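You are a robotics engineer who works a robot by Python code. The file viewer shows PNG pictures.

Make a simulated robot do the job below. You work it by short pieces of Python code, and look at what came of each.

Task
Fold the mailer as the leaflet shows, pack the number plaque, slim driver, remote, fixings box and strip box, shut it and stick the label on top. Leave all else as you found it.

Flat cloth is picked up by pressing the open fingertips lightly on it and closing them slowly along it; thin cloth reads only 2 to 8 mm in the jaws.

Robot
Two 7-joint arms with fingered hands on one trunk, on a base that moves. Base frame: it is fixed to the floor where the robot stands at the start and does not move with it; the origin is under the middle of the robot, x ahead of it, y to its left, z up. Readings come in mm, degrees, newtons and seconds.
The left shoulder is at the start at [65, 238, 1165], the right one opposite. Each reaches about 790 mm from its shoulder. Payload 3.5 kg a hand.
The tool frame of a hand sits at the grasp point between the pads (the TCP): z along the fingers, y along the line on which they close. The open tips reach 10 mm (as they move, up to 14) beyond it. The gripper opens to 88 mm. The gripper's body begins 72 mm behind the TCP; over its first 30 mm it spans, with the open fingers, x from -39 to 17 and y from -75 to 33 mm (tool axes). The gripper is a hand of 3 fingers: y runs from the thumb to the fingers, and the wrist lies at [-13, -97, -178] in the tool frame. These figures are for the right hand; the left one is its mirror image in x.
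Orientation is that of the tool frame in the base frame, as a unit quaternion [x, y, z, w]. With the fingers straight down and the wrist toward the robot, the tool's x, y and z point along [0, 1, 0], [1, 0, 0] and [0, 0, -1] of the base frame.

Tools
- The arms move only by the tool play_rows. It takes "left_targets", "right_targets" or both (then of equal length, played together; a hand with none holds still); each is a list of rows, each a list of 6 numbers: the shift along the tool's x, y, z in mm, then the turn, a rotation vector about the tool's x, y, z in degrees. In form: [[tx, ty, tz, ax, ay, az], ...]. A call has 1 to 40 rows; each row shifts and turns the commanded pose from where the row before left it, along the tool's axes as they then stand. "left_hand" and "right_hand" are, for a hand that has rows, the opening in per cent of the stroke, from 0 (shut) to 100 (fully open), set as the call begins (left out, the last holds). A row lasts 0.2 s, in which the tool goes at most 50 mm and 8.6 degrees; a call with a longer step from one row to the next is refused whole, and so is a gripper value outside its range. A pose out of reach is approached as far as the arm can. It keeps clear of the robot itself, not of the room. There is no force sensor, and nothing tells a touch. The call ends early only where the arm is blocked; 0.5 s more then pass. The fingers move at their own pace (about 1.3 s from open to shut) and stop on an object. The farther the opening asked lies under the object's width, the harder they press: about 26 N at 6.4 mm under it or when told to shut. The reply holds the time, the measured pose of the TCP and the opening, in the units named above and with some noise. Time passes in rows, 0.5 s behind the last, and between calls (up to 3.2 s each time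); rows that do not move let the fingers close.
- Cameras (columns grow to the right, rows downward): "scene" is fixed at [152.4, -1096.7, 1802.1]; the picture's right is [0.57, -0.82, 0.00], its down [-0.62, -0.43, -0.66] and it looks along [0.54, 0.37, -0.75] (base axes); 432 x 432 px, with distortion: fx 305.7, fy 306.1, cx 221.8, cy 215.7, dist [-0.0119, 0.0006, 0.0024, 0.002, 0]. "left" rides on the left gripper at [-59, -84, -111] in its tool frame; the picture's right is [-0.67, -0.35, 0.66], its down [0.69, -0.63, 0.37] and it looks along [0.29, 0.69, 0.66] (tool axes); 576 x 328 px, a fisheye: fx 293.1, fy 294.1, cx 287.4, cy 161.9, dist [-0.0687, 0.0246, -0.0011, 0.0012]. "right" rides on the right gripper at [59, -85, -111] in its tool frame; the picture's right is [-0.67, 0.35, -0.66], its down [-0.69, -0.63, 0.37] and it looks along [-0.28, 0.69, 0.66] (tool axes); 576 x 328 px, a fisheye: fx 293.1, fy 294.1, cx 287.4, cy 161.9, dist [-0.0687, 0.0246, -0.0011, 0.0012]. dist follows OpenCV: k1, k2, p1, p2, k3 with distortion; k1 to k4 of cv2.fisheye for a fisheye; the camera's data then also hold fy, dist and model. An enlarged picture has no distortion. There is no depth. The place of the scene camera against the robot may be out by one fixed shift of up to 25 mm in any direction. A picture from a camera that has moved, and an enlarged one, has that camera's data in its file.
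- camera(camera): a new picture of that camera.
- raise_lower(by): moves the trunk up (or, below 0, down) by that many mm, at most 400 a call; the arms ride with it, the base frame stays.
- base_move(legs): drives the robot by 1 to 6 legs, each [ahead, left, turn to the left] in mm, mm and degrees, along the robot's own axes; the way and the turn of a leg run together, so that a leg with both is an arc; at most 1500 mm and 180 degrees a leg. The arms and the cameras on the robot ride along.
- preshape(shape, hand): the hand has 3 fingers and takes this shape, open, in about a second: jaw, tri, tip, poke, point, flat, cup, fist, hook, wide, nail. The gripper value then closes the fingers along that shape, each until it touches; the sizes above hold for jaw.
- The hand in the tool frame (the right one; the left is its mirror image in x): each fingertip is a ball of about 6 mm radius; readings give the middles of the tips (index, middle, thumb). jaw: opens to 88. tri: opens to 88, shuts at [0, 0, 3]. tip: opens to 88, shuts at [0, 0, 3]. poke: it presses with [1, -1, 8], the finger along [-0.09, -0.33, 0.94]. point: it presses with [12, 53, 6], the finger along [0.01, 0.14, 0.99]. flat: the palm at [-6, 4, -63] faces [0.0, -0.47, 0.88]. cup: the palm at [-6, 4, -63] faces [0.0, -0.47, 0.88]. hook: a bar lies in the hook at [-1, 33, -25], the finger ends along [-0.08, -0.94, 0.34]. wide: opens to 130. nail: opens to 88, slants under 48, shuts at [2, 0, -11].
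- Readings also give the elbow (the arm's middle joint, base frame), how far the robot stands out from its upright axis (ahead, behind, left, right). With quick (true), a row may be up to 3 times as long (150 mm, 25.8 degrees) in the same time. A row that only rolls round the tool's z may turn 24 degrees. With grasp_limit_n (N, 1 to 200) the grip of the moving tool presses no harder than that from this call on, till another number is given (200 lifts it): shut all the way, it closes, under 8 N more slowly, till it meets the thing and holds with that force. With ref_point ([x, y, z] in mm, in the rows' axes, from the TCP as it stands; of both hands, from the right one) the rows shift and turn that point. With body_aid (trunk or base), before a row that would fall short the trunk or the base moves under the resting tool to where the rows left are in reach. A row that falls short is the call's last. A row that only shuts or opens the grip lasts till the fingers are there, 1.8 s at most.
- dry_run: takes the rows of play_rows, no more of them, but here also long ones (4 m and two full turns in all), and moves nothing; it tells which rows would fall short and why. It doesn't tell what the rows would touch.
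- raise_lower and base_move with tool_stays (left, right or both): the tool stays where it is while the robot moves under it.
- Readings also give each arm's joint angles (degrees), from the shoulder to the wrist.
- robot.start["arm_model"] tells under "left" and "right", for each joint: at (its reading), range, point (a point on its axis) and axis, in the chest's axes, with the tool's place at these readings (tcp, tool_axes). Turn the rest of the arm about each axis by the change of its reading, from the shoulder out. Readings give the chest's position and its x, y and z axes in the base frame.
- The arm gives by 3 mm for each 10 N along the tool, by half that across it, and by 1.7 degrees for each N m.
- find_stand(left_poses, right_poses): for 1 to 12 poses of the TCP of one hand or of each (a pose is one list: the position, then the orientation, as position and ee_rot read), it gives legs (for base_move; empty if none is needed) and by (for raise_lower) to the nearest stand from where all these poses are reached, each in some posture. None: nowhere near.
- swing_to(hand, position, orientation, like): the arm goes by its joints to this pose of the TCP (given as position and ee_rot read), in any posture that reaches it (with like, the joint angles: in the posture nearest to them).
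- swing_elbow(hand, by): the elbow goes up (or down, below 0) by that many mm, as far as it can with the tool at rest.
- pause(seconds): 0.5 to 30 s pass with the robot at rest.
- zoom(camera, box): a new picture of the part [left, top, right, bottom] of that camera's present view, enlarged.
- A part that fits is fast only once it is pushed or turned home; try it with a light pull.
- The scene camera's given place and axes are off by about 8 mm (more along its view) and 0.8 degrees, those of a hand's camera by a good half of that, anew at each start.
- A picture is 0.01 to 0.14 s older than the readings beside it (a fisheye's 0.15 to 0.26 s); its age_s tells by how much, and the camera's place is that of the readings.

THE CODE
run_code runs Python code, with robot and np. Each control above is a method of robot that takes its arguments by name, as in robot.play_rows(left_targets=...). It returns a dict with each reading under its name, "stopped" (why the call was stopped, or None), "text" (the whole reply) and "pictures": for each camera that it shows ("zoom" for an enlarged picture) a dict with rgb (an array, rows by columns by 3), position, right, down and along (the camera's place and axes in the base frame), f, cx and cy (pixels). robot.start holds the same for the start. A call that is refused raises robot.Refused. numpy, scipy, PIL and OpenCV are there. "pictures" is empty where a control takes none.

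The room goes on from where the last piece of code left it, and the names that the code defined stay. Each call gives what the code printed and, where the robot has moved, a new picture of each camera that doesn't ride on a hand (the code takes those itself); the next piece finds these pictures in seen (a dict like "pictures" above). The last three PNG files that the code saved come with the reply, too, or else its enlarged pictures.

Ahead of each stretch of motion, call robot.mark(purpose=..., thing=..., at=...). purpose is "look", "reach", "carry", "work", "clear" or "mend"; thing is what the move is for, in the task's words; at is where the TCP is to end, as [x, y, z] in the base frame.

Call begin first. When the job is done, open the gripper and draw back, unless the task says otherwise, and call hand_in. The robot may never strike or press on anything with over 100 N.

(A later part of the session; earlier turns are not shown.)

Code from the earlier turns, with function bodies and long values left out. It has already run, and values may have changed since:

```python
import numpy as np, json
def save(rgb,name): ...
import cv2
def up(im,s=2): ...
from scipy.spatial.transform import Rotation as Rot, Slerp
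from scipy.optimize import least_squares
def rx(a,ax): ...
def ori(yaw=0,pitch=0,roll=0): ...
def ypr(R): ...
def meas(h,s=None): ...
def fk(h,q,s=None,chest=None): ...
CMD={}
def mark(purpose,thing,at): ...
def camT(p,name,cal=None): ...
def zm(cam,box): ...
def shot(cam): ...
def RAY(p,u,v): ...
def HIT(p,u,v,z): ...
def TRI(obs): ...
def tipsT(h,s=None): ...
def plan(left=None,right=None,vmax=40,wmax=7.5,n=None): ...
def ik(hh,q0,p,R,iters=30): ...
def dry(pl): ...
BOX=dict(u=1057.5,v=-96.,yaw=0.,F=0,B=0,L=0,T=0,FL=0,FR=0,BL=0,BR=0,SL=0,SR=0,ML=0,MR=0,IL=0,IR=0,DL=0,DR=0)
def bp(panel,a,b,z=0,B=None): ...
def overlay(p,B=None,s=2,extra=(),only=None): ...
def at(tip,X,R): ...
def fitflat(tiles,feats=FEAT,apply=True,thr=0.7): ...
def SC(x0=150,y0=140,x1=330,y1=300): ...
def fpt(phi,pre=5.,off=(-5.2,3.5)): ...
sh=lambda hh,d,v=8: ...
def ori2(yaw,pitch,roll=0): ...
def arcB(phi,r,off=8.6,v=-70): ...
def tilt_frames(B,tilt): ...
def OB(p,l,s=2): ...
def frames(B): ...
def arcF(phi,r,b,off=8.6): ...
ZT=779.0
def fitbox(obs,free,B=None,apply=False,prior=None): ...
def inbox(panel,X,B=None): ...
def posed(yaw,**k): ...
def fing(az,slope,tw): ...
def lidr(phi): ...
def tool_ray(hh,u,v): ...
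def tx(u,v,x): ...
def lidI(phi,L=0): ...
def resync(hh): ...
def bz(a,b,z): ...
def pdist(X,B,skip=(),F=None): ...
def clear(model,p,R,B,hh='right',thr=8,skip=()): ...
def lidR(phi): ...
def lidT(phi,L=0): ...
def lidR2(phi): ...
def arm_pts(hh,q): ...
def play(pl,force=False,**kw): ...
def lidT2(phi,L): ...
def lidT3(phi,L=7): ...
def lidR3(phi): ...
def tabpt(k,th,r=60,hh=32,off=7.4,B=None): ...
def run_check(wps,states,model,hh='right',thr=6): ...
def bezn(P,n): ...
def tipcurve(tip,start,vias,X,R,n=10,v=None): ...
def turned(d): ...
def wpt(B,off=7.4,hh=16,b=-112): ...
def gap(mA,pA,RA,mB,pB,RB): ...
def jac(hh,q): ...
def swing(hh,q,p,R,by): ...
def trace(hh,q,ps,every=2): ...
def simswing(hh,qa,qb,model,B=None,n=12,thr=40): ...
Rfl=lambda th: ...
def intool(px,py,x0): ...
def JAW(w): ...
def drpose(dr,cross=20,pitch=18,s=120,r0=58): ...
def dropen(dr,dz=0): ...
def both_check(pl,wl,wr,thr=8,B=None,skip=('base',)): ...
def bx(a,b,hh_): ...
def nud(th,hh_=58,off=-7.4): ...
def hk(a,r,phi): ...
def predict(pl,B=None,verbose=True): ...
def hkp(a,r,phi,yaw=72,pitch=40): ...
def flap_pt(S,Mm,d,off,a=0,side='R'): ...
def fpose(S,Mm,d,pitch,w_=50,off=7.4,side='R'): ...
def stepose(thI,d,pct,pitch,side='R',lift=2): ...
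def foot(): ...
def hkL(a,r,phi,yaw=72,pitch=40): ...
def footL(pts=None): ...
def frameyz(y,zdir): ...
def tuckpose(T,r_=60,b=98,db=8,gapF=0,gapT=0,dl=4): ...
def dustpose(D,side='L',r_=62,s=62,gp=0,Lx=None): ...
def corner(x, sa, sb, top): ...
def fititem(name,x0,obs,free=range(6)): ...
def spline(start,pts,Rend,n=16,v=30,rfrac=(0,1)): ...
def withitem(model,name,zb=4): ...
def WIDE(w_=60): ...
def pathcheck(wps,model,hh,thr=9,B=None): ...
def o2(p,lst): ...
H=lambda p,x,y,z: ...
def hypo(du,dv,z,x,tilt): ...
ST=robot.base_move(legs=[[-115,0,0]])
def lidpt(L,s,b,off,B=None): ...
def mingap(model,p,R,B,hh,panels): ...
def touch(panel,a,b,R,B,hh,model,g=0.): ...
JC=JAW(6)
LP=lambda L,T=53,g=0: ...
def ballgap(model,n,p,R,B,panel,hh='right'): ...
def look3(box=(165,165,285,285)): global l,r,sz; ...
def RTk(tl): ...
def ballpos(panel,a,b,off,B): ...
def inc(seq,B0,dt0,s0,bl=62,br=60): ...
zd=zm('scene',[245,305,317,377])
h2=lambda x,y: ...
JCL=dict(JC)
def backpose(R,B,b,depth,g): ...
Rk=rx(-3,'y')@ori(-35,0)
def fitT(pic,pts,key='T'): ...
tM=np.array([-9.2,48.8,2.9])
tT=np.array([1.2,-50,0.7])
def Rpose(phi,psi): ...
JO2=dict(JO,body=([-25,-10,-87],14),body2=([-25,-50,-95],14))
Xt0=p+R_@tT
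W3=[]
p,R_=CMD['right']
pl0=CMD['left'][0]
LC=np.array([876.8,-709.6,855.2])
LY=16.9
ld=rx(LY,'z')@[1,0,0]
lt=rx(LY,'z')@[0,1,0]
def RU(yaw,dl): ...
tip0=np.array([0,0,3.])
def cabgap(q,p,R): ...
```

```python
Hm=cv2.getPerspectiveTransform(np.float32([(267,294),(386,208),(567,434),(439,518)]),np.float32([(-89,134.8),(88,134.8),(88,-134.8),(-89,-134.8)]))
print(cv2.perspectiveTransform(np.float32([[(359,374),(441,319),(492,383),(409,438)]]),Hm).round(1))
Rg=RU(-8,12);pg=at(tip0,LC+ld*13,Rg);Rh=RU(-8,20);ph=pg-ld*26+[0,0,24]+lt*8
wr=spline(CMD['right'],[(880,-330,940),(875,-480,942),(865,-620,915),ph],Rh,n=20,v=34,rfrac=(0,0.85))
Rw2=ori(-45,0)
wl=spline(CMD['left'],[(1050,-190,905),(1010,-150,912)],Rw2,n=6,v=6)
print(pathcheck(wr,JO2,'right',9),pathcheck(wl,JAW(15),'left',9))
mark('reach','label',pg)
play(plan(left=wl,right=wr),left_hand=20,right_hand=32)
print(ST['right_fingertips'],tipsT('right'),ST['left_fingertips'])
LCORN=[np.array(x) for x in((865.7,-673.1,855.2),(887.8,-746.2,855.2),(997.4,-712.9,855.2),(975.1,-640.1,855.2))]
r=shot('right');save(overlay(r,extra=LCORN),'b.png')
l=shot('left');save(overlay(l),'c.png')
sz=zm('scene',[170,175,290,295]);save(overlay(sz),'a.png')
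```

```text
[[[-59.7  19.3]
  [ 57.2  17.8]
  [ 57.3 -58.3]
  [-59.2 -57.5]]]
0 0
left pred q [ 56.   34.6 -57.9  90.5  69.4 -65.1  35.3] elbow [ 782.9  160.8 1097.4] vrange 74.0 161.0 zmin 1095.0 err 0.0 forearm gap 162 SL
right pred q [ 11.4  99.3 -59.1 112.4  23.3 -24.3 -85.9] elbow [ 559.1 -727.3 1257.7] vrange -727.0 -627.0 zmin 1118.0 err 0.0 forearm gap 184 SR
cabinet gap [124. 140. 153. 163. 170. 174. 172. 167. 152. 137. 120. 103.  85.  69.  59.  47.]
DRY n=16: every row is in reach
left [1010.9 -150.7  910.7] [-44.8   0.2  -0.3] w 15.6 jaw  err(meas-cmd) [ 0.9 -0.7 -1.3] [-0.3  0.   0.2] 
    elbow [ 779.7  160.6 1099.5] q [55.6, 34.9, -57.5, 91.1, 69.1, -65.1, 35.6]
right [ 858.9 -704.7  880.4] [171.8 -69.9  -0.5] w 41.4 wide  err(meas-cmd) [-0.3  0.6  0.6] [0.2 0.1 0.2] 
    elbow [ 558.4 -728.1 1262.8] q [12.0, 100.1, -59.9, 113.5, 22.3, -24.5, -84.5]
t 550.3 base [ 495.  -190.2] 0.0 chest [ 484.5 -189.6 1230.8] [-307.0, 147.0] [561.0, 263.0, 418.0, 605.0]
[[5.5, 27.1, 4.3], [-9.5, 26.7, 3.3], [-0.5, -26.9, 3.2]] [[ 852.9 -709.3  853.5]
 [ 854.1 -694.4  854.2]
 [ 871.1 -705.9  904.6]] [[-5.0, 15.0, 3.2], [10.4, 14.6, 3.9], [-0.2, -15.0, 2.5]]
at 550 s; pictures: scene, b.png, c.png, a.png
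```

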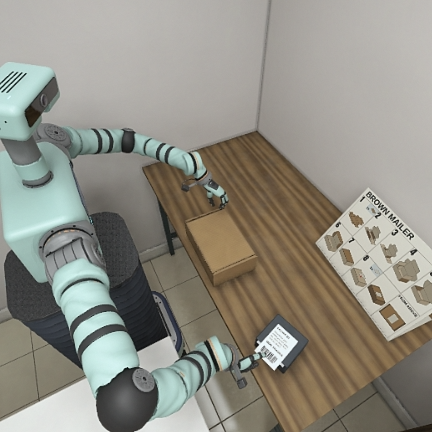

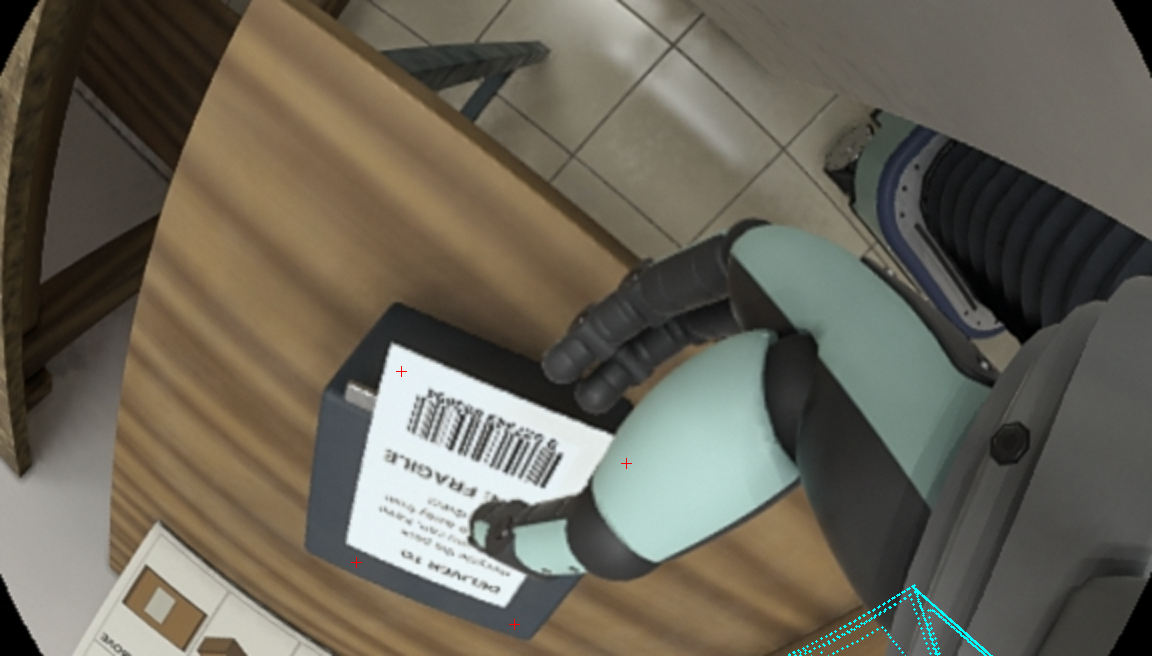

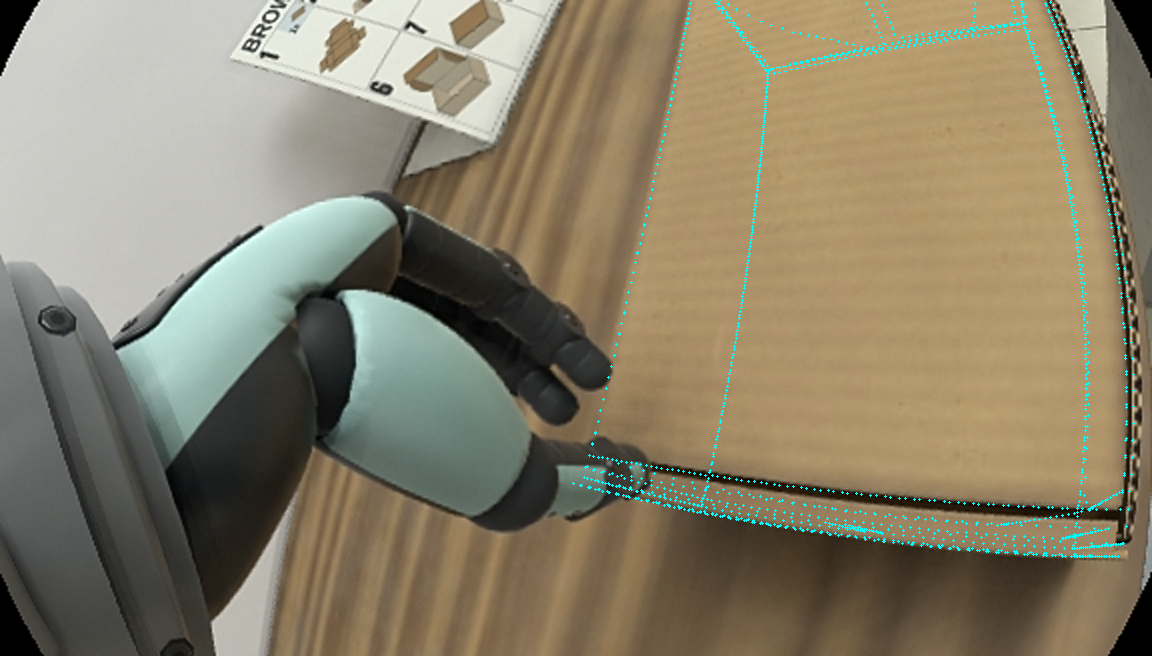

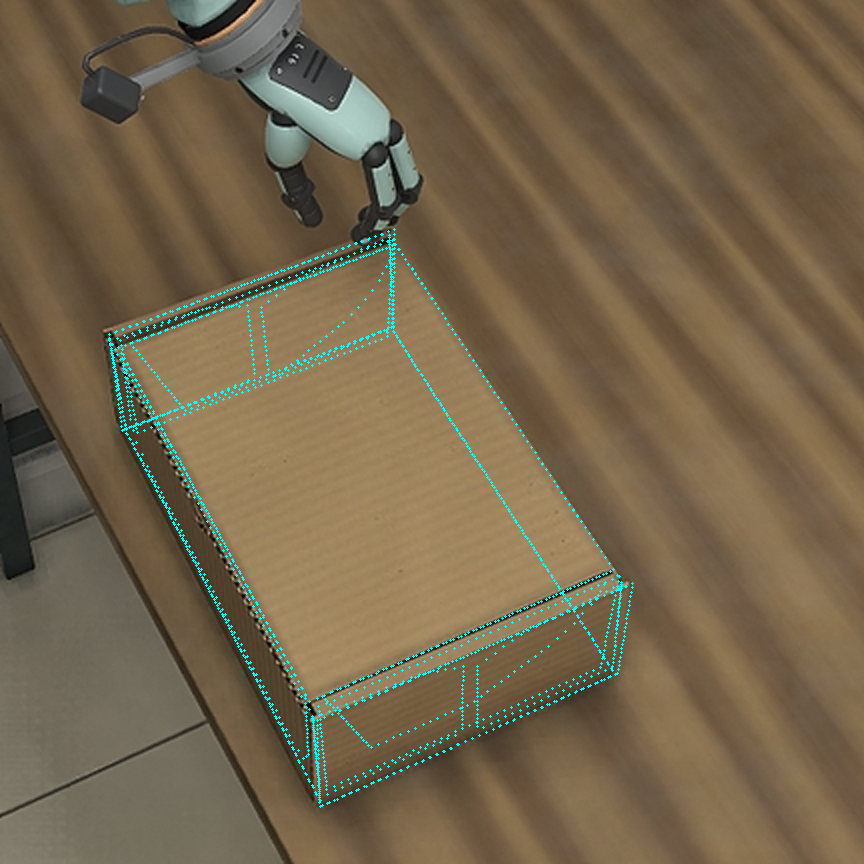

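```python
print(r.get('age_s'))
zr=zm('right',[140,140,330,328]);save(zr['rgb'],'b.png')
for a_,b_ in(((350,785),(391,342)),((637,437),(345,543)),((399,225),(505,608))):
    print(TRI([(zd,*h2(*a_)),(r,*h2(*b_))]))
for z in(845,848,851,854):
    P=[H(r,*x,z) for x in((391,342),(345,543),(505,608),(612,434))];print(z,np.round(P,1).tolist(),np.linalg.norm(P[1]-P[0]).round(1),np.linalg.norm(P[2]-P[1]).round(1))
print('disp bottom',H(r,398,301,ZT))
```

```text
0.252
(array([ 887.9, -749.8,  849. ]), [4.6, 4.6])
(array([ 999.7, -716.4,  848.7]), [4.6, 4.6])
(array([ 979.7, -640.5,  845.5]), [3.1, 3.1])
845 [[889.1, -754.2, 845.0], [1004.4, -720.3, 845.0], [981.2, -643.2, 845.0], [866.3, -679.2, 845.0]] 120.2 80.5
848 [[886.8, -754.2, 848.0], [999.7, -721.0, 848.0], [977.0, -645.3, 848.0], [864.4, -680.6, 848.0]] 117.8 79.0
851 [[884.4, -754.2, 851.0], [995.1, -721.6, 851.0], [972.9, -647.5, 851.0], [862.5, -682.1, 851.0]] 115.4 77.4
854 [[882.1, -754.1, 854.0], [990.5, -722.2, 854.0], [968.7, -649.7, 854.0], [860.6, -683.5, 854.0]] 113.0 75.8
disp bottom [ 919.9 -763.2  779. ]
at 550 s; pictures: b.png
```

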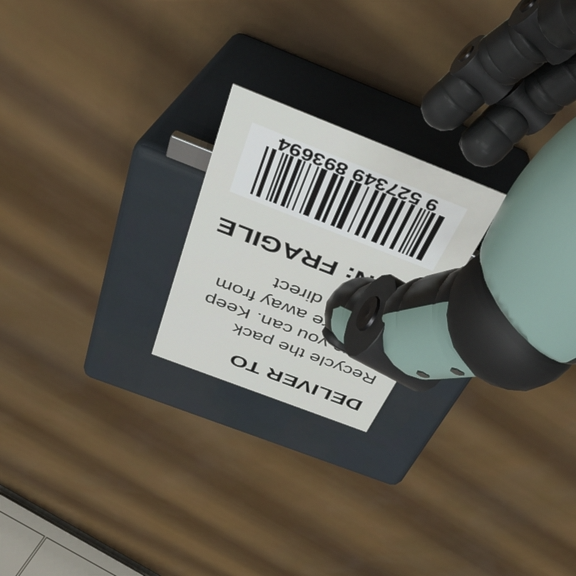

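```python
for z in(850,852,854):
    P=[HIT(zr,*x,z) for x in((233,84),(152,353),(366,432),(503,196))];print(z,np.round(P,1).tolist(),np.linalg.norm(P[1]-P[0]).round(1),np.linalg.norm(P[2]-P[1]).round(1))
print(HIT(zr,238,31,ZT),[HIT(zr,131,150,z).round(1) for z in(848,851,854)],'bar',HIT(zr,171,131,845),HIT(zr,166,156,849))
LC=np.array([872.2,-717.4,852.7])
pg=at(tip0,LC+ld*11.5,Rg)
Rm=RU(-8,16)
w=[(np.array([857,-711,865.]),Rm,10),(np.array([866,-713,856.]),RU(-8,13),8),(pg,Rg,7)]
for x in w: print([((x[0]+x[1]@np.array(t)-LC)@np.c_[ld,lt,[0,0,1]]).round(1) for t in ST['right_fingertips']])
pl=plan(right=w);predict(pl);dry(pl)
```

```text
850 [[885.6, -753.3, 850.0], [995.9, -720.4, 850.0], [974.3, -646.7, 850.0], [864.4, -680.4, 850.0]] 115.1 76.9
852 [[884.0, -753.3, 852.0], [992.8, -720.9, 852.0], [971.5, -648.1, 852.0], [863.1, -681.4, 852.0]] 113.5 75.8
854 [[882.4, -753.3, 854.0], [989.7, -721.3, 854.0], [968.7, -649.6, 854.0], [861.8, -682.4, 854.0]] 112.0 74.8
[ 920.5 -763.8  779. ] [array([ 926.2, -764.2,  848. ]), array([ 923.1, -763.9,  851. ]), array([ 919.9, -763.7,  854. ])] bar [ 915.1 -758.8  845. ] [ 919.9 -755.7  849. ]
[array([-18. ,   7. , -14.9]), array([-12.5,  20.9, -14.3]), array([-3. ,  6.6, 37.3])]
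[array([ -8.7,   1.8, -24.1]), array([ -3.2,  15.8, -23.5]), array([ 3.9,  2.6, 28.8])]
[array([  5.2,  -3.2, -26.8]), array([ 10.7,  10.8, -26.2]), array([17. , -2. , 26.3])]
right pred q [  4.7  89.6 -51.9 104.1   2.3 -24.1 -73.1] elbow [ 551.4 -728.2 1205. ] vrange -729.0 -728.0 zmin 1205.0 err 0.001 forearm gap 327 SR
cabinet gap [33. 20. 14. 12. 15. 18.]
DRY n=6: every row is in reach
at 550 s; pictures: scene
```

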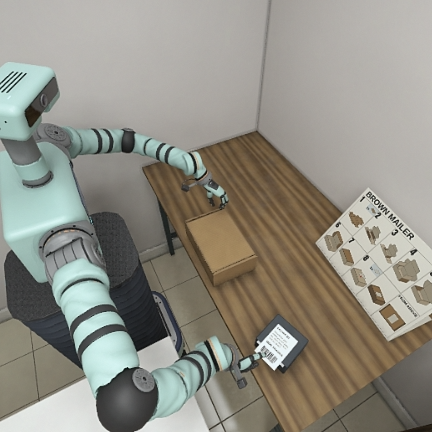

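```python
print([H(r,x,y,0).round() for x,y in((700,15),(770,72),(868,103))])
for x,y in((1150,238),(1000,160)):
    c,d_=RAY(r,*h2(x,y));print(c.round(),[(c+d_*(v_-c[1])/d_[1]).round() for v_ in(-520,-530,-540)])
sc=shot('scene');zc=zm('scene',[130,310,230,410]);save(up(zc['rgb'],2),'a.png')
print([HIT(sc,169,336,z).round() for z in(900,925,950)])
LC=np.array([873.8,-717.0,851.4])
Rg=RU(-8,15);pg=at(tip0,LC+ld*11.5,Rg)
w=[(np.array([860,-711,865.]),RU(-8,20),10),(np.array([870,-713,856.]),RU(-8,19),8),(pg,Rg,7)]
for x in w: print([((x[0]+x[1]@np.array(t)-LC)@np.c_[ld,lt,[0,0,1]]).round(1) for t in ST['right_fingertips']])
pl=plan(right=w);predict(pl);dry(pl)
```

```text
[array([ 664., -712.,    0.]), array([ 654., -561.,    0.]), array([ 558., -397.,    0.])]
[ 770. -753.  996.] [array([ 633., -520.,  795.]), array([ 639., -530.,  804.]), array([ 645., -540.,  813.])]
[ 770. -753.  996.] [array([ 635., -520.,  634.]), array([ 641., -530.,  650.]), array([ 647., -540.,  665.])]
[array([ 657., -533.,  900.]), array([ 657., -543.,  925.]), array([ 657., -552.,  950.])]
[array([-18.5,   7. , -13.3]), array([-12.9,  20.9, -12.6]), array([-0.2,  5.1, 37.8])]
[array([ -9.1,   1.9, -22.4]), array([ -3.5,  15.9, -21.7]), array([ 8.4,  0.4, 29. ])]
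[array([  4. ,  -2.6, -26.5]), array([  9.5,  11.4, -25.9]), array([18.2, -2.6, 25.9])]
right pred q [  8.5  90.6 -55.  104.   12.7 -23.5 -81.7] elbow [ 558.6 -727.9 1210.8] vrange -728.0 -728.0 zmin 1211.0 err 0.001 forearm gap 327 SR
cabinet gap [42. 37. 36. 35. 32. 29.]
DRY n=6: every row is in reach
at 550 s; pictures: scene, a.png
```

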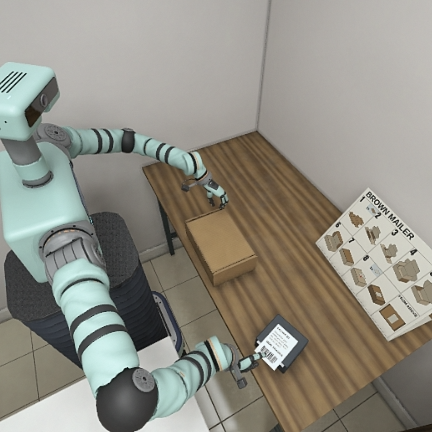

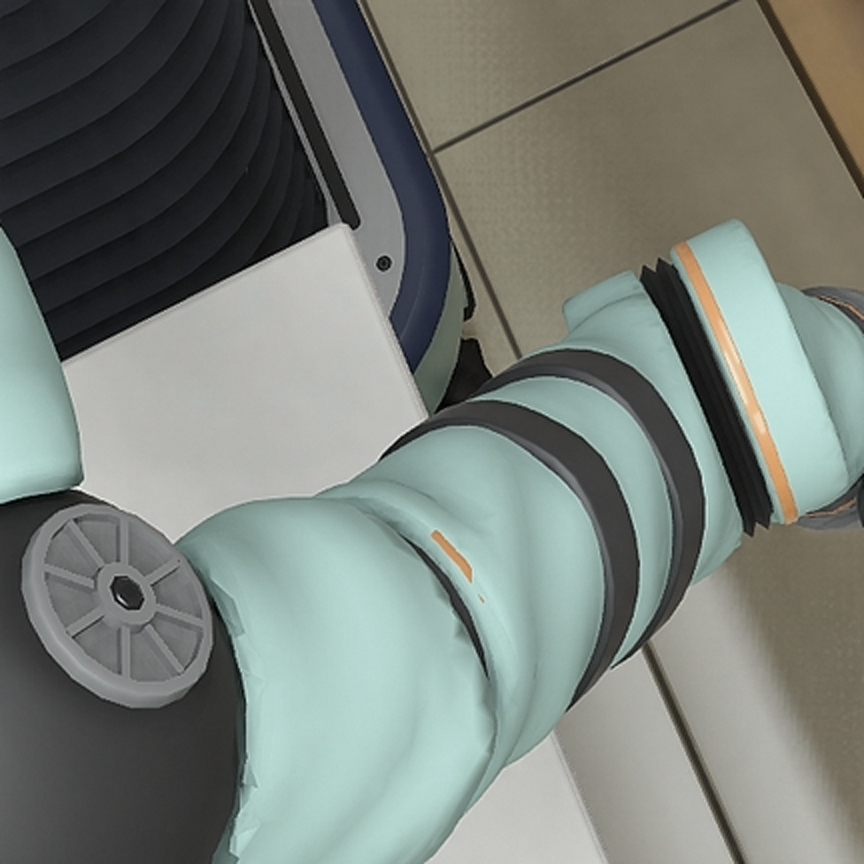

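```python
Rg=RU(-8,14);pg=at(tip0,LC+ld*11.5,Rg)
w=[(np.array([860,-711,865.]),RU(-8,20),10),(np.array([870,-713,856.]),RU(-8,18),8),(pg,Rg,7)]
play(plan(right=w),right_hand=22)
print(ST['right_fingertips'],[((x-LC)@np.c_[ld,lt,[0,0,1]]).round(1) for x in tipsT('right')])
LCORN=[LC+lt*38.1,LC-lt*38.1,LC-lt*38.1+ld*114.3,LC+lt*38.1+ld*114.3]
r=shot('right');save(overlay(r,extra=LCORN),'b.png')
zd2=zm('scene',[235,315,307,387]);save(up(zd2['rgb'],2),'a.png')
```

```text
right pred q [  6.8  90.  -53.3 103.9   9.8 -23.6 -79.6] elbow [ 555.6 -728.  1207.6] vrange -728.0 -728.0 zmin 1208.0 err 0.001 forearm gap 326 SR
cabinet gap [42. 36. 34. 31. 28. 26.]
DRY n=6: every row is in reach
left [1011.1 -150.7  910.7] [-44.8   0.2  -0.3] w 15.6 jaw  err(meas-cmd) [ 1.1 -0.7 -1.3] [-0.3  0.   0.2] 
    elbow [ 779.7  160.6 1099.5] q [55.6, 34.8, -57.5, 91.0, 69.1, -65.1, 35.6]
right [ 881.1 -712.2  852. ] [172.2 -75.8   0.4] w 27.0 wide  err(meas-cmd) [-0.8  1.  -0.1] [-0.1  0.2 -0.1] 
    elbow [ 558.3 -729.6 1207. ] q [6.1, 90.3, -53.0, 105.1, 9.0, -24.9, -78.2]
t 552.5 base [ 495.  -190.2] 0.0 chest [ 484.7 -189.4 1230.8] [-307.0, 147.0] [562.0, 263.0, 418.0, 601.0]
[[5.0, 20.0, 3.9], [-8.7, 21.6, 4.2], [-0.4, -20.6, 2.9]] [array([  5.2,  -1.6, -19.7]), array([ 10.9,  10.8, -21.4]), array([15.7, -0.5, 19.9])]
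at 552 s; pictures: scene, b.png, a.png
```

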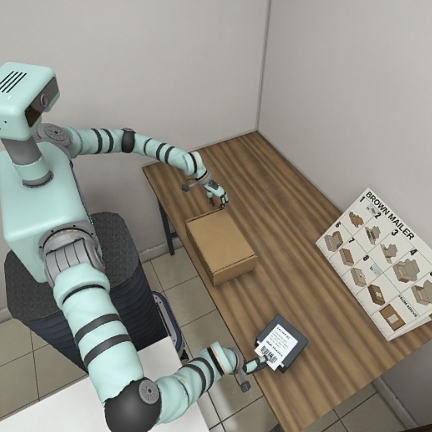

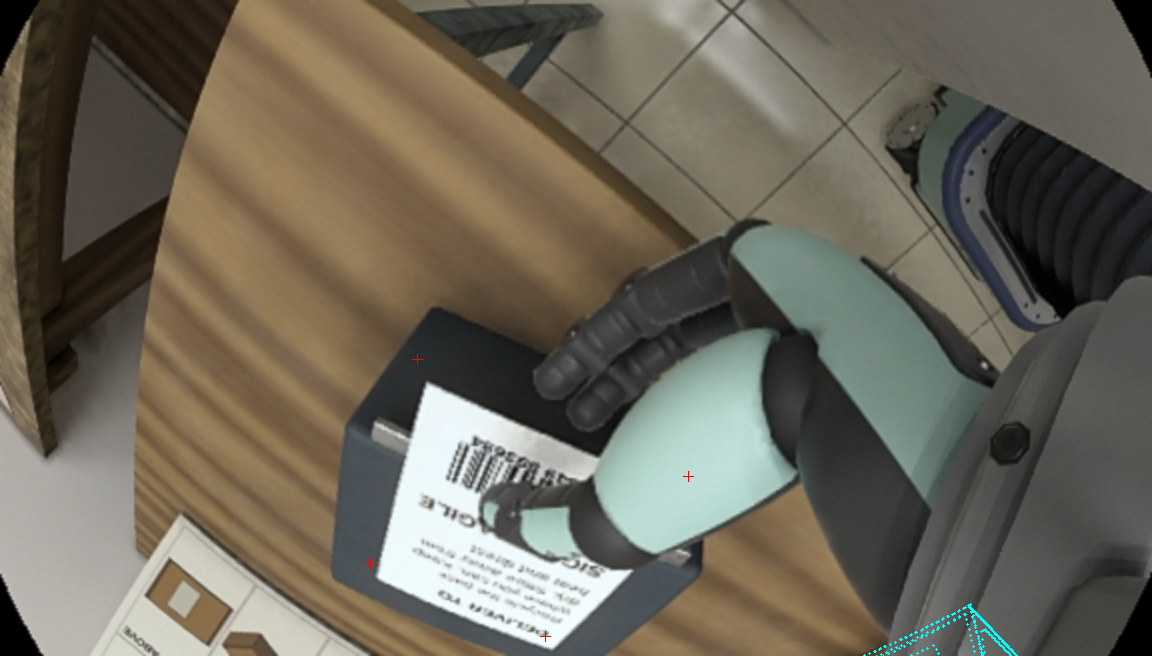

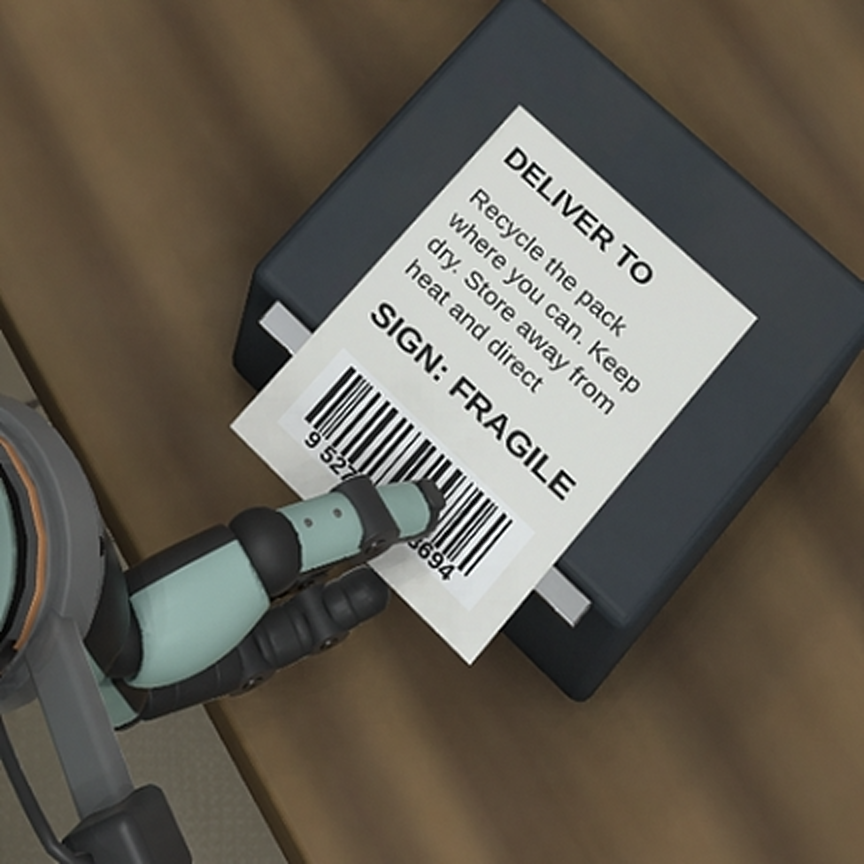

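```python
r2=shot('right');zr2=zm('right',[160,160,330,328])
for a_,b_ in(((233,84),(427,381)),((152,353),(376,577)),((366,432),(552,651))):
    print('hand-hand',TRI([(zr,*a_),(r,*h2(*b_))]))
for a_,b_ in(((472,665),(427,381)),((757,318),(376,577)),((519,105),(552,651))):
    print('scene-hand',TRI([(zd2,*h2(*a_)),(r,*h2(*b_))]))
tp=tipsT('right')
save(overlay(zd2,extra=list(tp),only=['F']),'a.png');save(overlay(r2,extra=list(tp)+LCORN,only=['F']),'b.png');save(zr2['rgb'],'c.png')
print(camT(zr,'right')[0],camT(r,'right')[0],camT(r2,'right')[0])
```

```text
hand-hand (array([ 858.6, -751.9,  883.1]), [1.5, 1.5])
hand-hand (array([ 957.6, -724.4,  874. ]), [1.6, 1.6])
hand-hand (array([ 936.1, -665.4,  876.6]), [1.1, 1.1])
scene-hand (array([ 889. , -746.8,  851.5]), [1.1, 1.1])
scene-hand (array([ 997.9, -713.7,  853.5]), [1.1, 1.1])
scene-hand (array([ 975.5, -640. ,  854.5]), [0.3, 0.3])
[ 770.4 -752.7  996.5] [ 782.2 -757.7  959.2] [ 782.2 -757.7  959.2]
at 552 s; pictures: a.png, b.png, c.png
```

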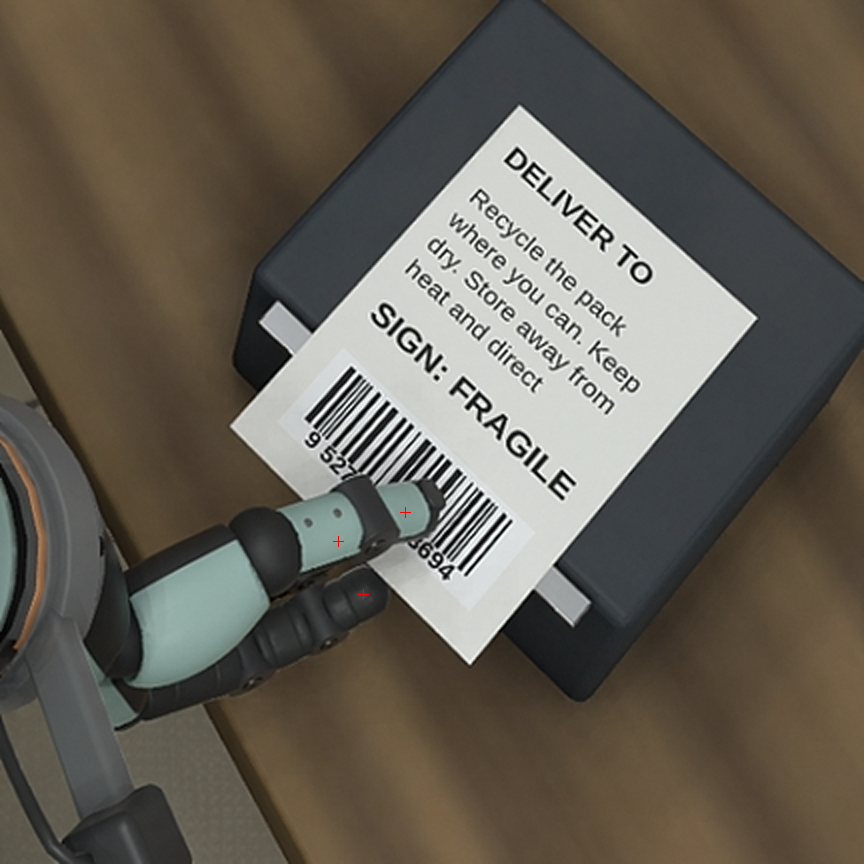

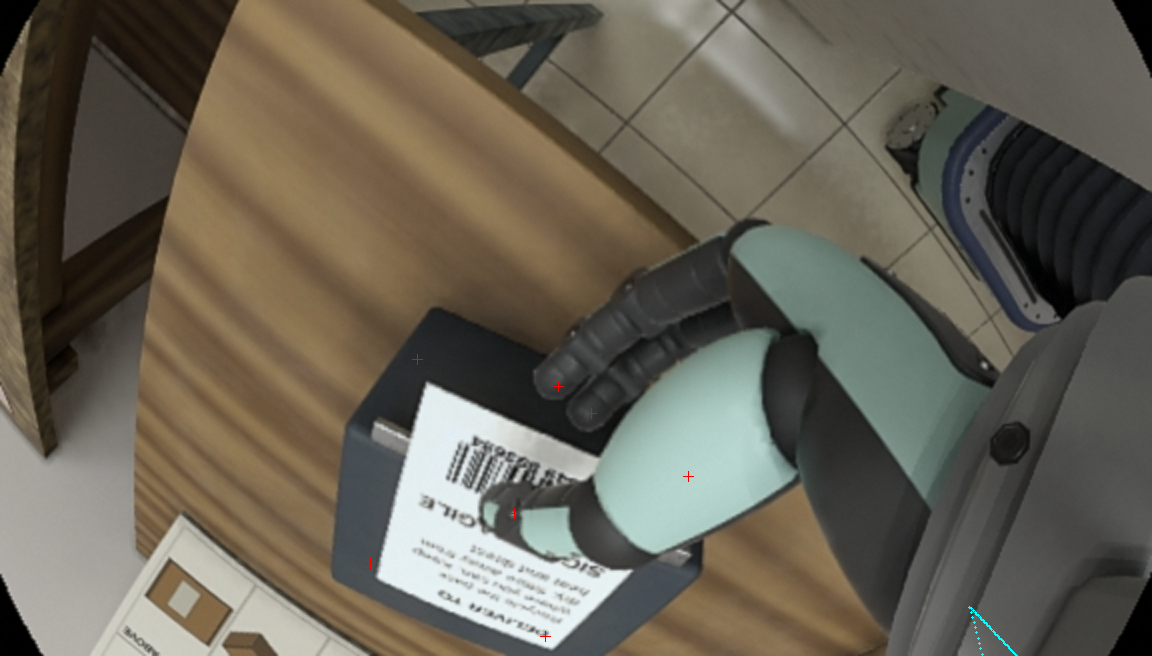

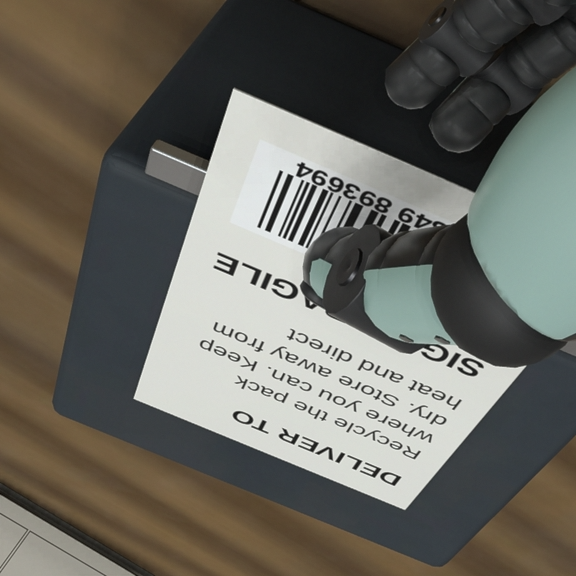

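```python
LC=np.array([877.0,-709.8,854.3])
pg=at(tip0,LC+ld*11.5-lt*1,Rg)+[0.5,-0.7,0.3]
LCORN=[LC+lt*38.1,LC-lt*38.1,LC-lt*38.1+ld*114.3,LC+lt*38.1+ld*114.3]
play(plan(right=[(pg,Rg,5)]),quiet=True)
play(plan(right=[(pg,Rg,5,1)]),right_hand=0,grasp_limit_n=10)
print(ST['right_fingertips'],[((x-LC)@np.c_[ld,lt,[0,0,1]]).round(1) for x in tipsT('right')])
r=shot('right');save(overlay(r,extra=LCORN),'b.png')
zd2=zm('scene',[235,315,307,387]);save(overlay(zd2,extra=LCORN,only=['F']),'a.png')
```

```text
right pred q [  8.4  90.2 -54.4 104.8  11.3 -24.9 -79.9] elbow [ 559.  -727.6 1209. ] vrange -728.0 -728.0 zmin 1209.0 err 0.0 forearm gap 323 SR
cabinet gap [28. 31.]
DRY n=2: every row is in reach
right pred q [  8.4  90.2 -54.4 104.8  11.2 -24.8 -79.9] elbow [ 559.  -727.4 1209.1] vrange -727.0 -727.0 zmin 1209.0 err 0.0 forearm gap 322 SR
cabinet gap [31.]
DRY n=1: every row is in reach
left [1011.2 -150.6  910.7] [-44.8   0.2  -0.3] w 15.6 jaw  err(meas-cmd) [ 1.2 -0.6 -1.3] [-0.3  0.   0.2] 
    elbow [ 779.7  160.6 1099.5] q [55.6, 34.8, -57.5, 91.0, 69.1, -65.1, 35.6]
right [ 885.3 -706.6  855.7] [172.4 -75.9   0.5] w 0.0 wide  err(meas-cmd) [-0.7  1.1  0.4] [-0.1  0.1 -0.1] 
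    elbow [ 559.1 -728.5 1212.7] q [7.3, 90.5, -53.7, 106.1, 10.6, -26.1, -78.7]
t 554.6 base [ 495.  -190.2] 0.0 chest [ 484.8 -189.4 1230.8] [-307.0, 147.0] [562.0, 263.0, 418.0, 602.0]
[[4.8, 3.6, 2.9], [-8.7, 2.3, 2.7], [-0.1, -7.2, 2.1]] [array([ 8.5, -4.5, -2.8]), array([14.4,  7.7, -1.5]), array([12.3, -0.8,  7.9])]
at 555 s; pictures: scene, b.png, a.png
```

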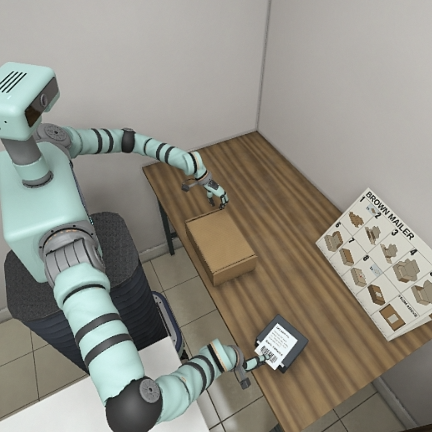

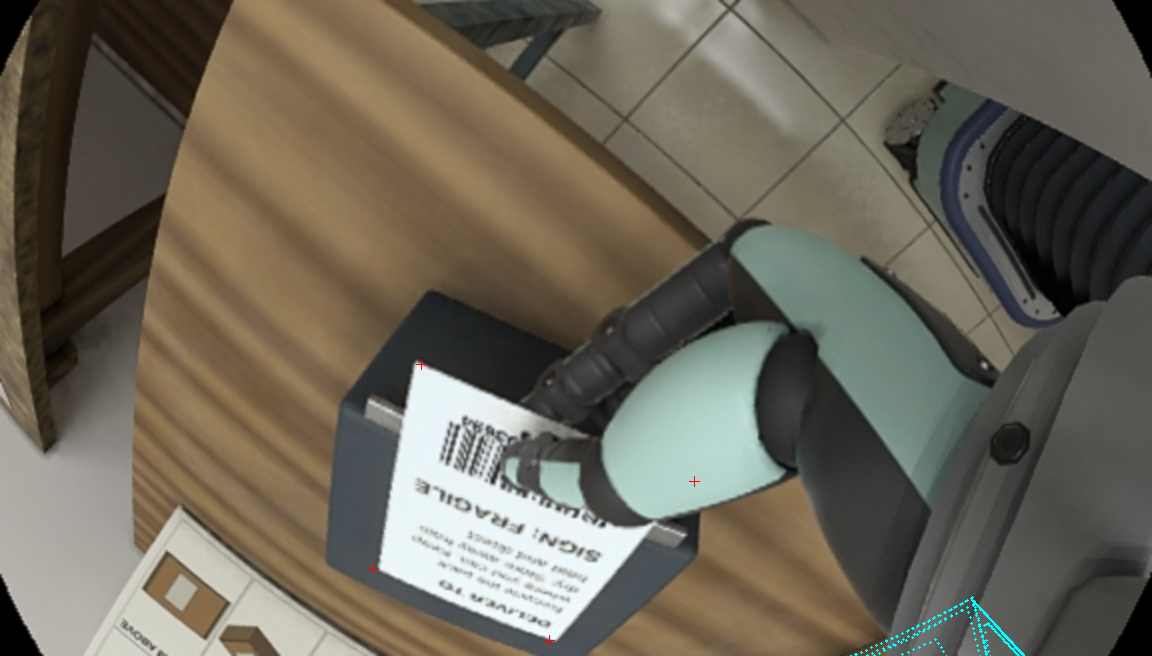

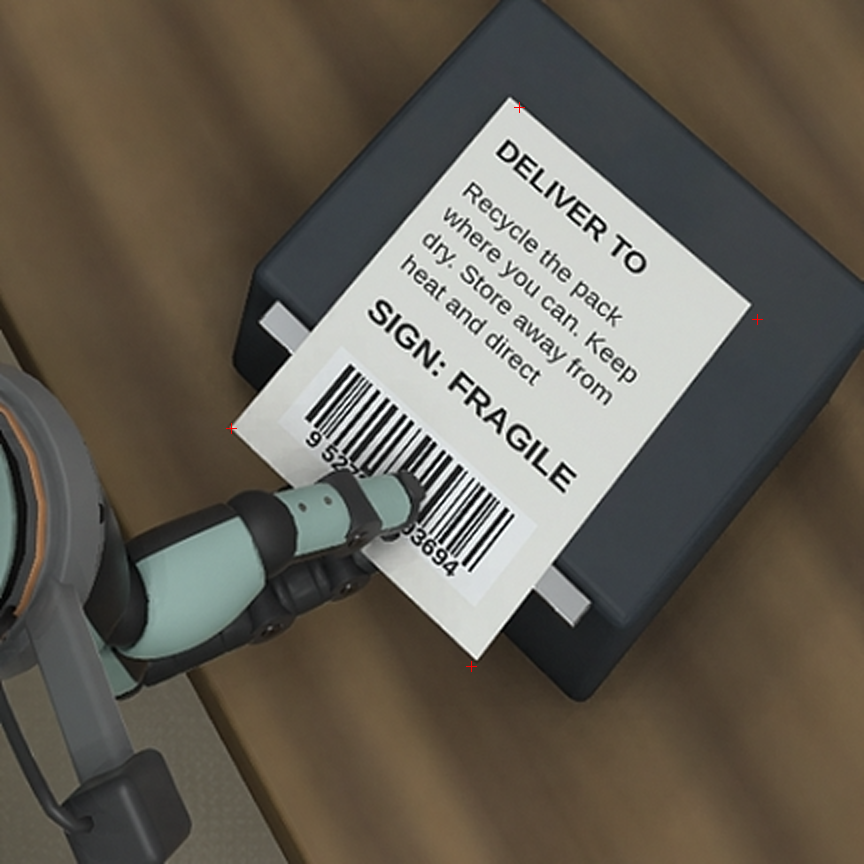

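```python
mark('carry','label',pg+[0,10,60])
play(plan(right=[(pg+[0,0,12],Rg,6),(pg+[2,6,50],Rg,14),(pg+[3,10,58],Rg,5)]))
print(ST['right_fingertips'])
r=shot('right');save(up(r['rgb'],2),'b.png')
zd2=zm('scene',[230,305,302,377]);save(up(zd2['rgb'],2),'a.png')
```

```text
right pred q [ 11.6 100.1 -54.6 114.2  19.4 -26.9 -80.3] elbow [ 558.9 -726.6 1262. ] vrange -728.0 -727.0 zmin 1214.0 err 0.001 forearm gap 325 SR
cabinet gap [34. 37. 44. 54. 64. 67. 71.]
DRY n=7: every row is in reach
left [1011.1 -150.7  910.8] [-44.8   0.2  -0.3] w 15.6 jaw  err(meas-cmd) [ 1.1 -0.7 -1.2] [-0.3  0.   0.2] 
    elbow [ 779.7  160.6 1099.5] q [55.6, 34.8, -57.5, 91.0, 69.1, -65.1, 35.6]
right [ 888.6 -697.4  913. ] [172.1 -75.9   0.3] w 0.0 wide  err(meas-cmd) [-0.3  0.4 -0.3] [-0.1  0.1 -0.2] 
    elbow [ 560.5 -725.3 1265.1] q [10.8, 100.4, -54.0, 115.2, 19.0, -28.0, -79.1]
t 556.5 base [ 495.  -190.2] 0.0 chest [ 484.7 -189.2 1230.8] [-307.0, 147.0] [561.0, 263.0, 418.0, 605.0]
[[5.7, 2.5, 2.6], [-9.4, 1.2, 2.6], [1.2, -6.8, 1.4]]
at 557 s; pictures: scene, b.png, a.png
```

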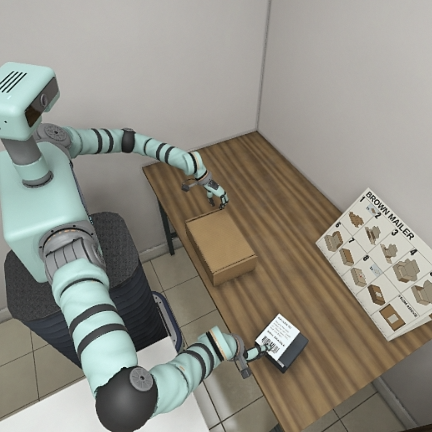

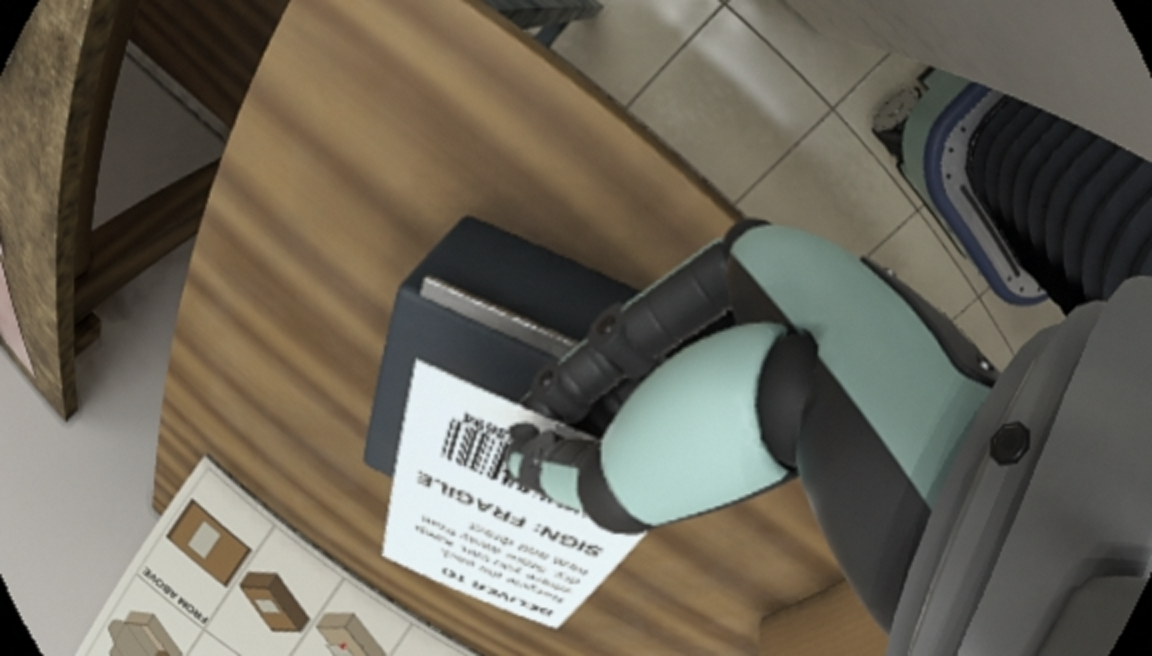

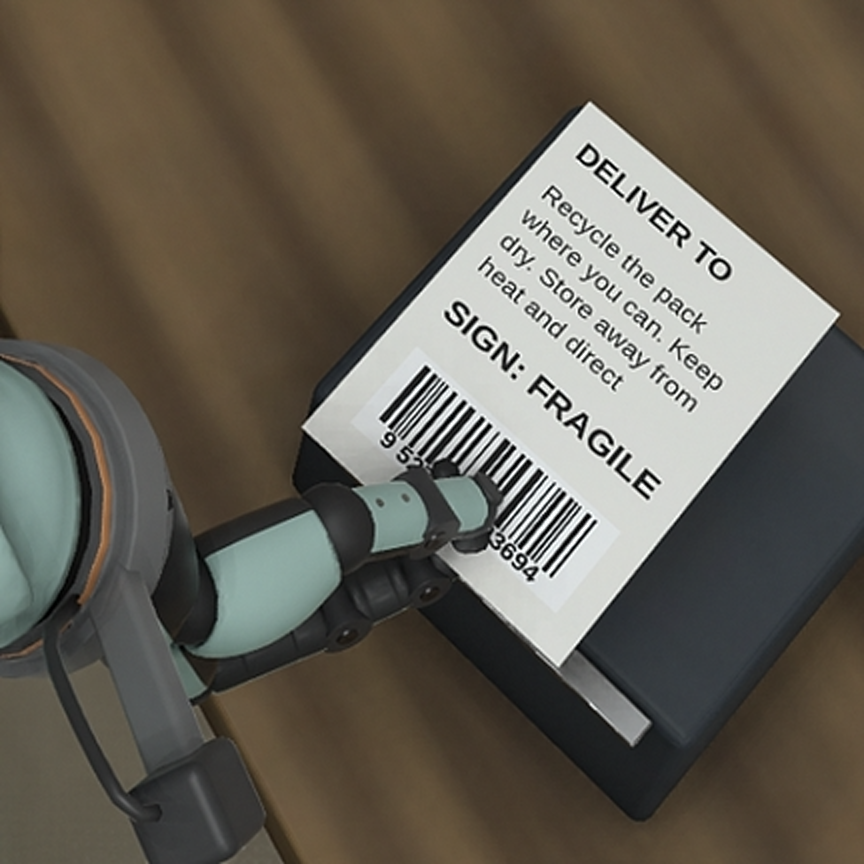

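```python
LAB=np.array([(0,38.1,0),(0,-38.1,0),(114.3,-38.1,0),(114.3,38.1,0)])  # FL FR BR BL
def fitlabel(obs,x0):
    def f(x):
        R_=Rot.from_rotvec(x[3:]).as_matrix();o=[]
        for pic,px,py,i,wt in obs:
            c,d_=RAY(pic,px,py);o+=list(wt*np.cross(x[:3]+R_@LAB[i]-c,d_))
        return np.array(o)
    s_=least_squares(f,np.r_[x0[0],Rot.from_matrix(x0[1]).as_rotvec()]);R_=Rot.from_rotvec(s_.x[3:]).as_matrix()
    print('label',s_.x[:3].round(1),'ypr',Rot.from_matrix(R_).as_euler('ZYX',degrees=True).round(1),'res',np.linalg.norm(s_.fun.reshape(-1,3),axis=1).round(1));return s_.x[:3],R_
ob=[(zd2,*h2(x,y),i,1) for x,y,i in((302,427,0),(560,668,1),(840,315,2),(589,100,3))]+[(r,*h2(x,y),i,1) for x,y,i in((415,360,1),(383,556,2),(556,629,3))]
pL_,RL_=fitlabel(ob,(LC+[0,10,58],rx(17,'z')))
ph_,Rh_=meas('right');pI,RI=Rh_.T@(pL_-ph_),Rh_.T@RL_
print('tips in label frame',[(RL_.T@(x-pL_)).round(1) for x in tipsT('right')])
obs=OB(sz,[(104,331,'SL',-88,221.5),(316,718,'SR',-88,-221.5),(630,585,'SR',88,-221.5),(320,805,'base',-87.5,-134.5),(618,676,'base',86.5,-134.5)])+OB(l,[(1126,556,'SL',-88,221.5)])
BOX.update(B=91,L=89,F=89);fitbox(obs,['u','v','yaw'],apply=True)
```

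```text
label [ 881.1 -701.4  913.6] ypr [18.3  3.5  1.6] res [1.  0.7 1.1 1.6 2.1 1.2 1.3]
tips in label frame [array([ 7.8, -4.5, -3. ]), array([14.7,  8.9, -1.7]), array([10.2, -0.7,  6.4])]
{'u': 961.5, 'v': -267.9, 'yaw': -1.3} res [3.1 1.9 1.1 0.5 2.5 1.8]
at 557 s; pictures: none, as the robot has not moved
```

```python
ZL=872.0
def laypose(tau,h=0,da=0,db=0):
    Rl=rx(BOX['yaw'],'z')@rx(tau,'y');far=bp('base',56.5+da,-19.5+db,0);far[2]=ZL+h
    pl_=far-Rl@[114.3,0,0];Rh=Rl@RI.T;return pl_-Rh@pI,Rh
JP=dict(JC,Id=([6,19,-4],7),Md=([-10,19,-4],7),Ip=([8,34,-19],8),Mp=([-11,34,-19],8))
for tau in(17,20,22):
    p,R_=laypose(tau);print(tau,p,ypr(R_),{n:round((p+R_@np.array(t))[2]-r_-ZL,1) for n,(t,r_) in JP.items() if n in('I','M','Id','Md','Ip','Mp','Im','Mm')})
pH,RH=laypose(20,22)
wr=spline(CMD['right'],[(895,-600,945),(908,-450,965),(914,-330,955),pH+[0,0,8]],RH,n=16,v=30,rfrac=(0.05,0.8))+[(pH,RH,4)]
Rq=ori(-75,10);tTl=np.array([-0.2,-15,2.5])
Xp=bp('base',51,-14,0);Xp[2]=ZL+2+7
pq=Xp-Rq@tTl
wl=spline(CMD['left'],[(1022,-195,925),pq+[10,45,45]],Rq,n=6,v=6)
pl=plan(left=wl,right=wr);both_check(pl,15,6);predict(pl);dry(pl)
print('gap at pin',gap(JAW(15),pq,Rq,JO2|JC,*laypose(20)),min(gap(JAW(15),*a,JC,*b) for a,b in zip(pl['left'],pl['right'])))
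print(min(((p+R_@(pI+RI@c))[2]) for p,R_ in pl['right'] for c in LAB))
```

```text
17 [ 916.3 -284.8  902.9] [168.4 -63.5  16.8] {'I': np.float64(19.1), 'M': np.float64(17.1), 'Id': np.float64(9.4), 'Md': np.float64(7.3), 'Ip': np.float64(1.6), 'Mp': np.float64(-0.8), 'Im': np.float64(21.7), 'Mm': np.float64(19.0)}
20 [ 918.1 -284.8  908.1] [169.4 -60.5  17.9] {'I': np.float64(24.5), 'M': np.float64(22.1), 'Id': np.float64(15.4), 'Md': np.float64(13.0), 'Ip': np.float64(8.7), 'Mp': np.float64(5.8), 'Im': np.float64(30.4), 'Mm': np.float64(27.3)}
22 [ 919.4 -284.9  911.6] [169.9 -58.5  18.5] {'I': np.float64(28.1), 'M': np.float64(25.5), 'Id': np.float64(19.4), 'Md': np.float64(16.7), 'Ip': np.float64(13.3), 'Mp': np.float64(10.2), 'Im': np.float64(36.2), 'Mm': np.float64(32.7)}
left pred q [ 62.   19.5 -53.5  66.9  96.4 -57.8 -17.7] elbow [ 804.7   78.7 1098.5] vrange 79.0 157.0 zmin 1098.0 err 0.001 forearm gap 180 SL
right pred q [  63.4   27.7  -73.7  106.8   96.8 -137.4  -17.1] elbow [ 807.2 -487.  1109.8] vrange -726.0 -487.0 zmin 1110.0 err 0.0 forearm gap 186 F
DRY n=18: every row is in reach
gap at pin (np.float64(17.045943991149926), 'cam', 'body2') (np.float64(42.11156665682971), 'cam', 'flange')
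894.0
at 557 s; pictures: scene
```

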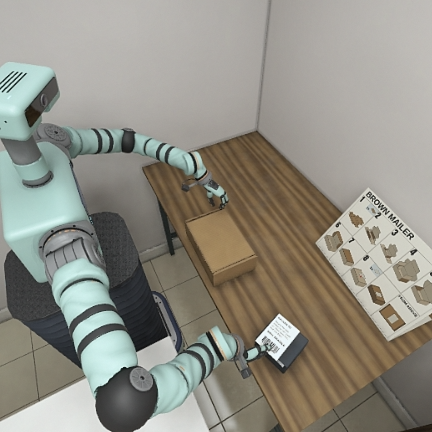

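```python
Rq=ori(-84,14);pq=Xp-Rq@tTl
print('gap at pin',gap(JAW(15),pq,Rq,JO2|JC,*laypose(21)))
pH,RH=laypose(21,22)
wr=spline(CMD['right'],[(895,-600,945),(908,-450,965),(914,-330,955),pH+[0,0,8]],RH,n=16,v=30,rfrac=(0.05,0.8))+[(pH,RH,4)]
wl=spline(CMD['left'],[(1022,-190,925),pq+[10,50,45]],Rq,n=6,v=6)
pl=plan(left=wl,right=wr)
assert dry(plan(left=[(pq,Rq)]))
mark('carry','label',laypose(21)[0])
play(pl,grasp_limit_n=5)
print(ST['right_fingertips'])
def labc(p,R_): return [p+R_@(pI+RI@c) for c in LAB]
def look4():
    global r,l,sz
    ex=labc(*meas('right'))
    r=shot('right');save(overlay(r,extra=ex,only=['L']),'b.png')
    l=shot('left');save(overlay(l,extra=ex,only=['L']),'c.png')
    sz=zm('scene',[180,195,270,285]);save(overlay(sz,extra=ex,only=['L']),'a.png')
look4()
```

```text
gap at pin (np.float64(36.68655499453561), 'cam', 'body2')
DRY n=6: every row is in reach
left pred q [ 60.8  18.3 -49.3  61.7 108.6 -63.1 -34.7] elbow [ 802.1   75.2 1093.1] vrange 75.0 157.0 zmin 1093.0 err 0.0 forearm gap 176 SL
right pred q [  64.2   28.   -73.7  106.5   98.1 -136.7  -17.7] elbow [ 809.2 -486.9 1114. ] vrange -726.0 -487.0 zmin 1114.0 err 0.0 forearm gap 189 F
DRY n=17: every row is in reach
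left [1024.8 -247.4  932.4] [-84.1  14.   -0.2] w 15.6 jaw  err(meas-cmd) [ 1.  -0.6  0.3] [ 0.   0.2 -0.1] 
    elbow [ 800.7   78.7 1094.2] q [60.3, 18.8, -49.3, 63.6, 107.8, -63.1, -33.4]
right [ 919.  -282.4  930.7] [169.7 -59.5  18.2] w 0.0 wide  err(meas-cmd) [ 0.2  2.4 -1.2] [0.  0.  0.1] 
    elbow [ 814.1 -486.  1121.2] q [65.4, 28.1, -75.3, 107.1, 98.3, -135.6, -16.8]
t 561.0 base [ 495.  -190.2] 0.0 chest [ 486.  -188.4 1233.2] [-307.0, 147.0] [585.0, 263.0, 341.0, 351.0]
[[4.5, 2.7, 2.9], [-9.0, 3.2, 2.9], [0.6, -7.5, 2.2]]
at 561 s; pictures: scene, b.png, c.png, a.png
```

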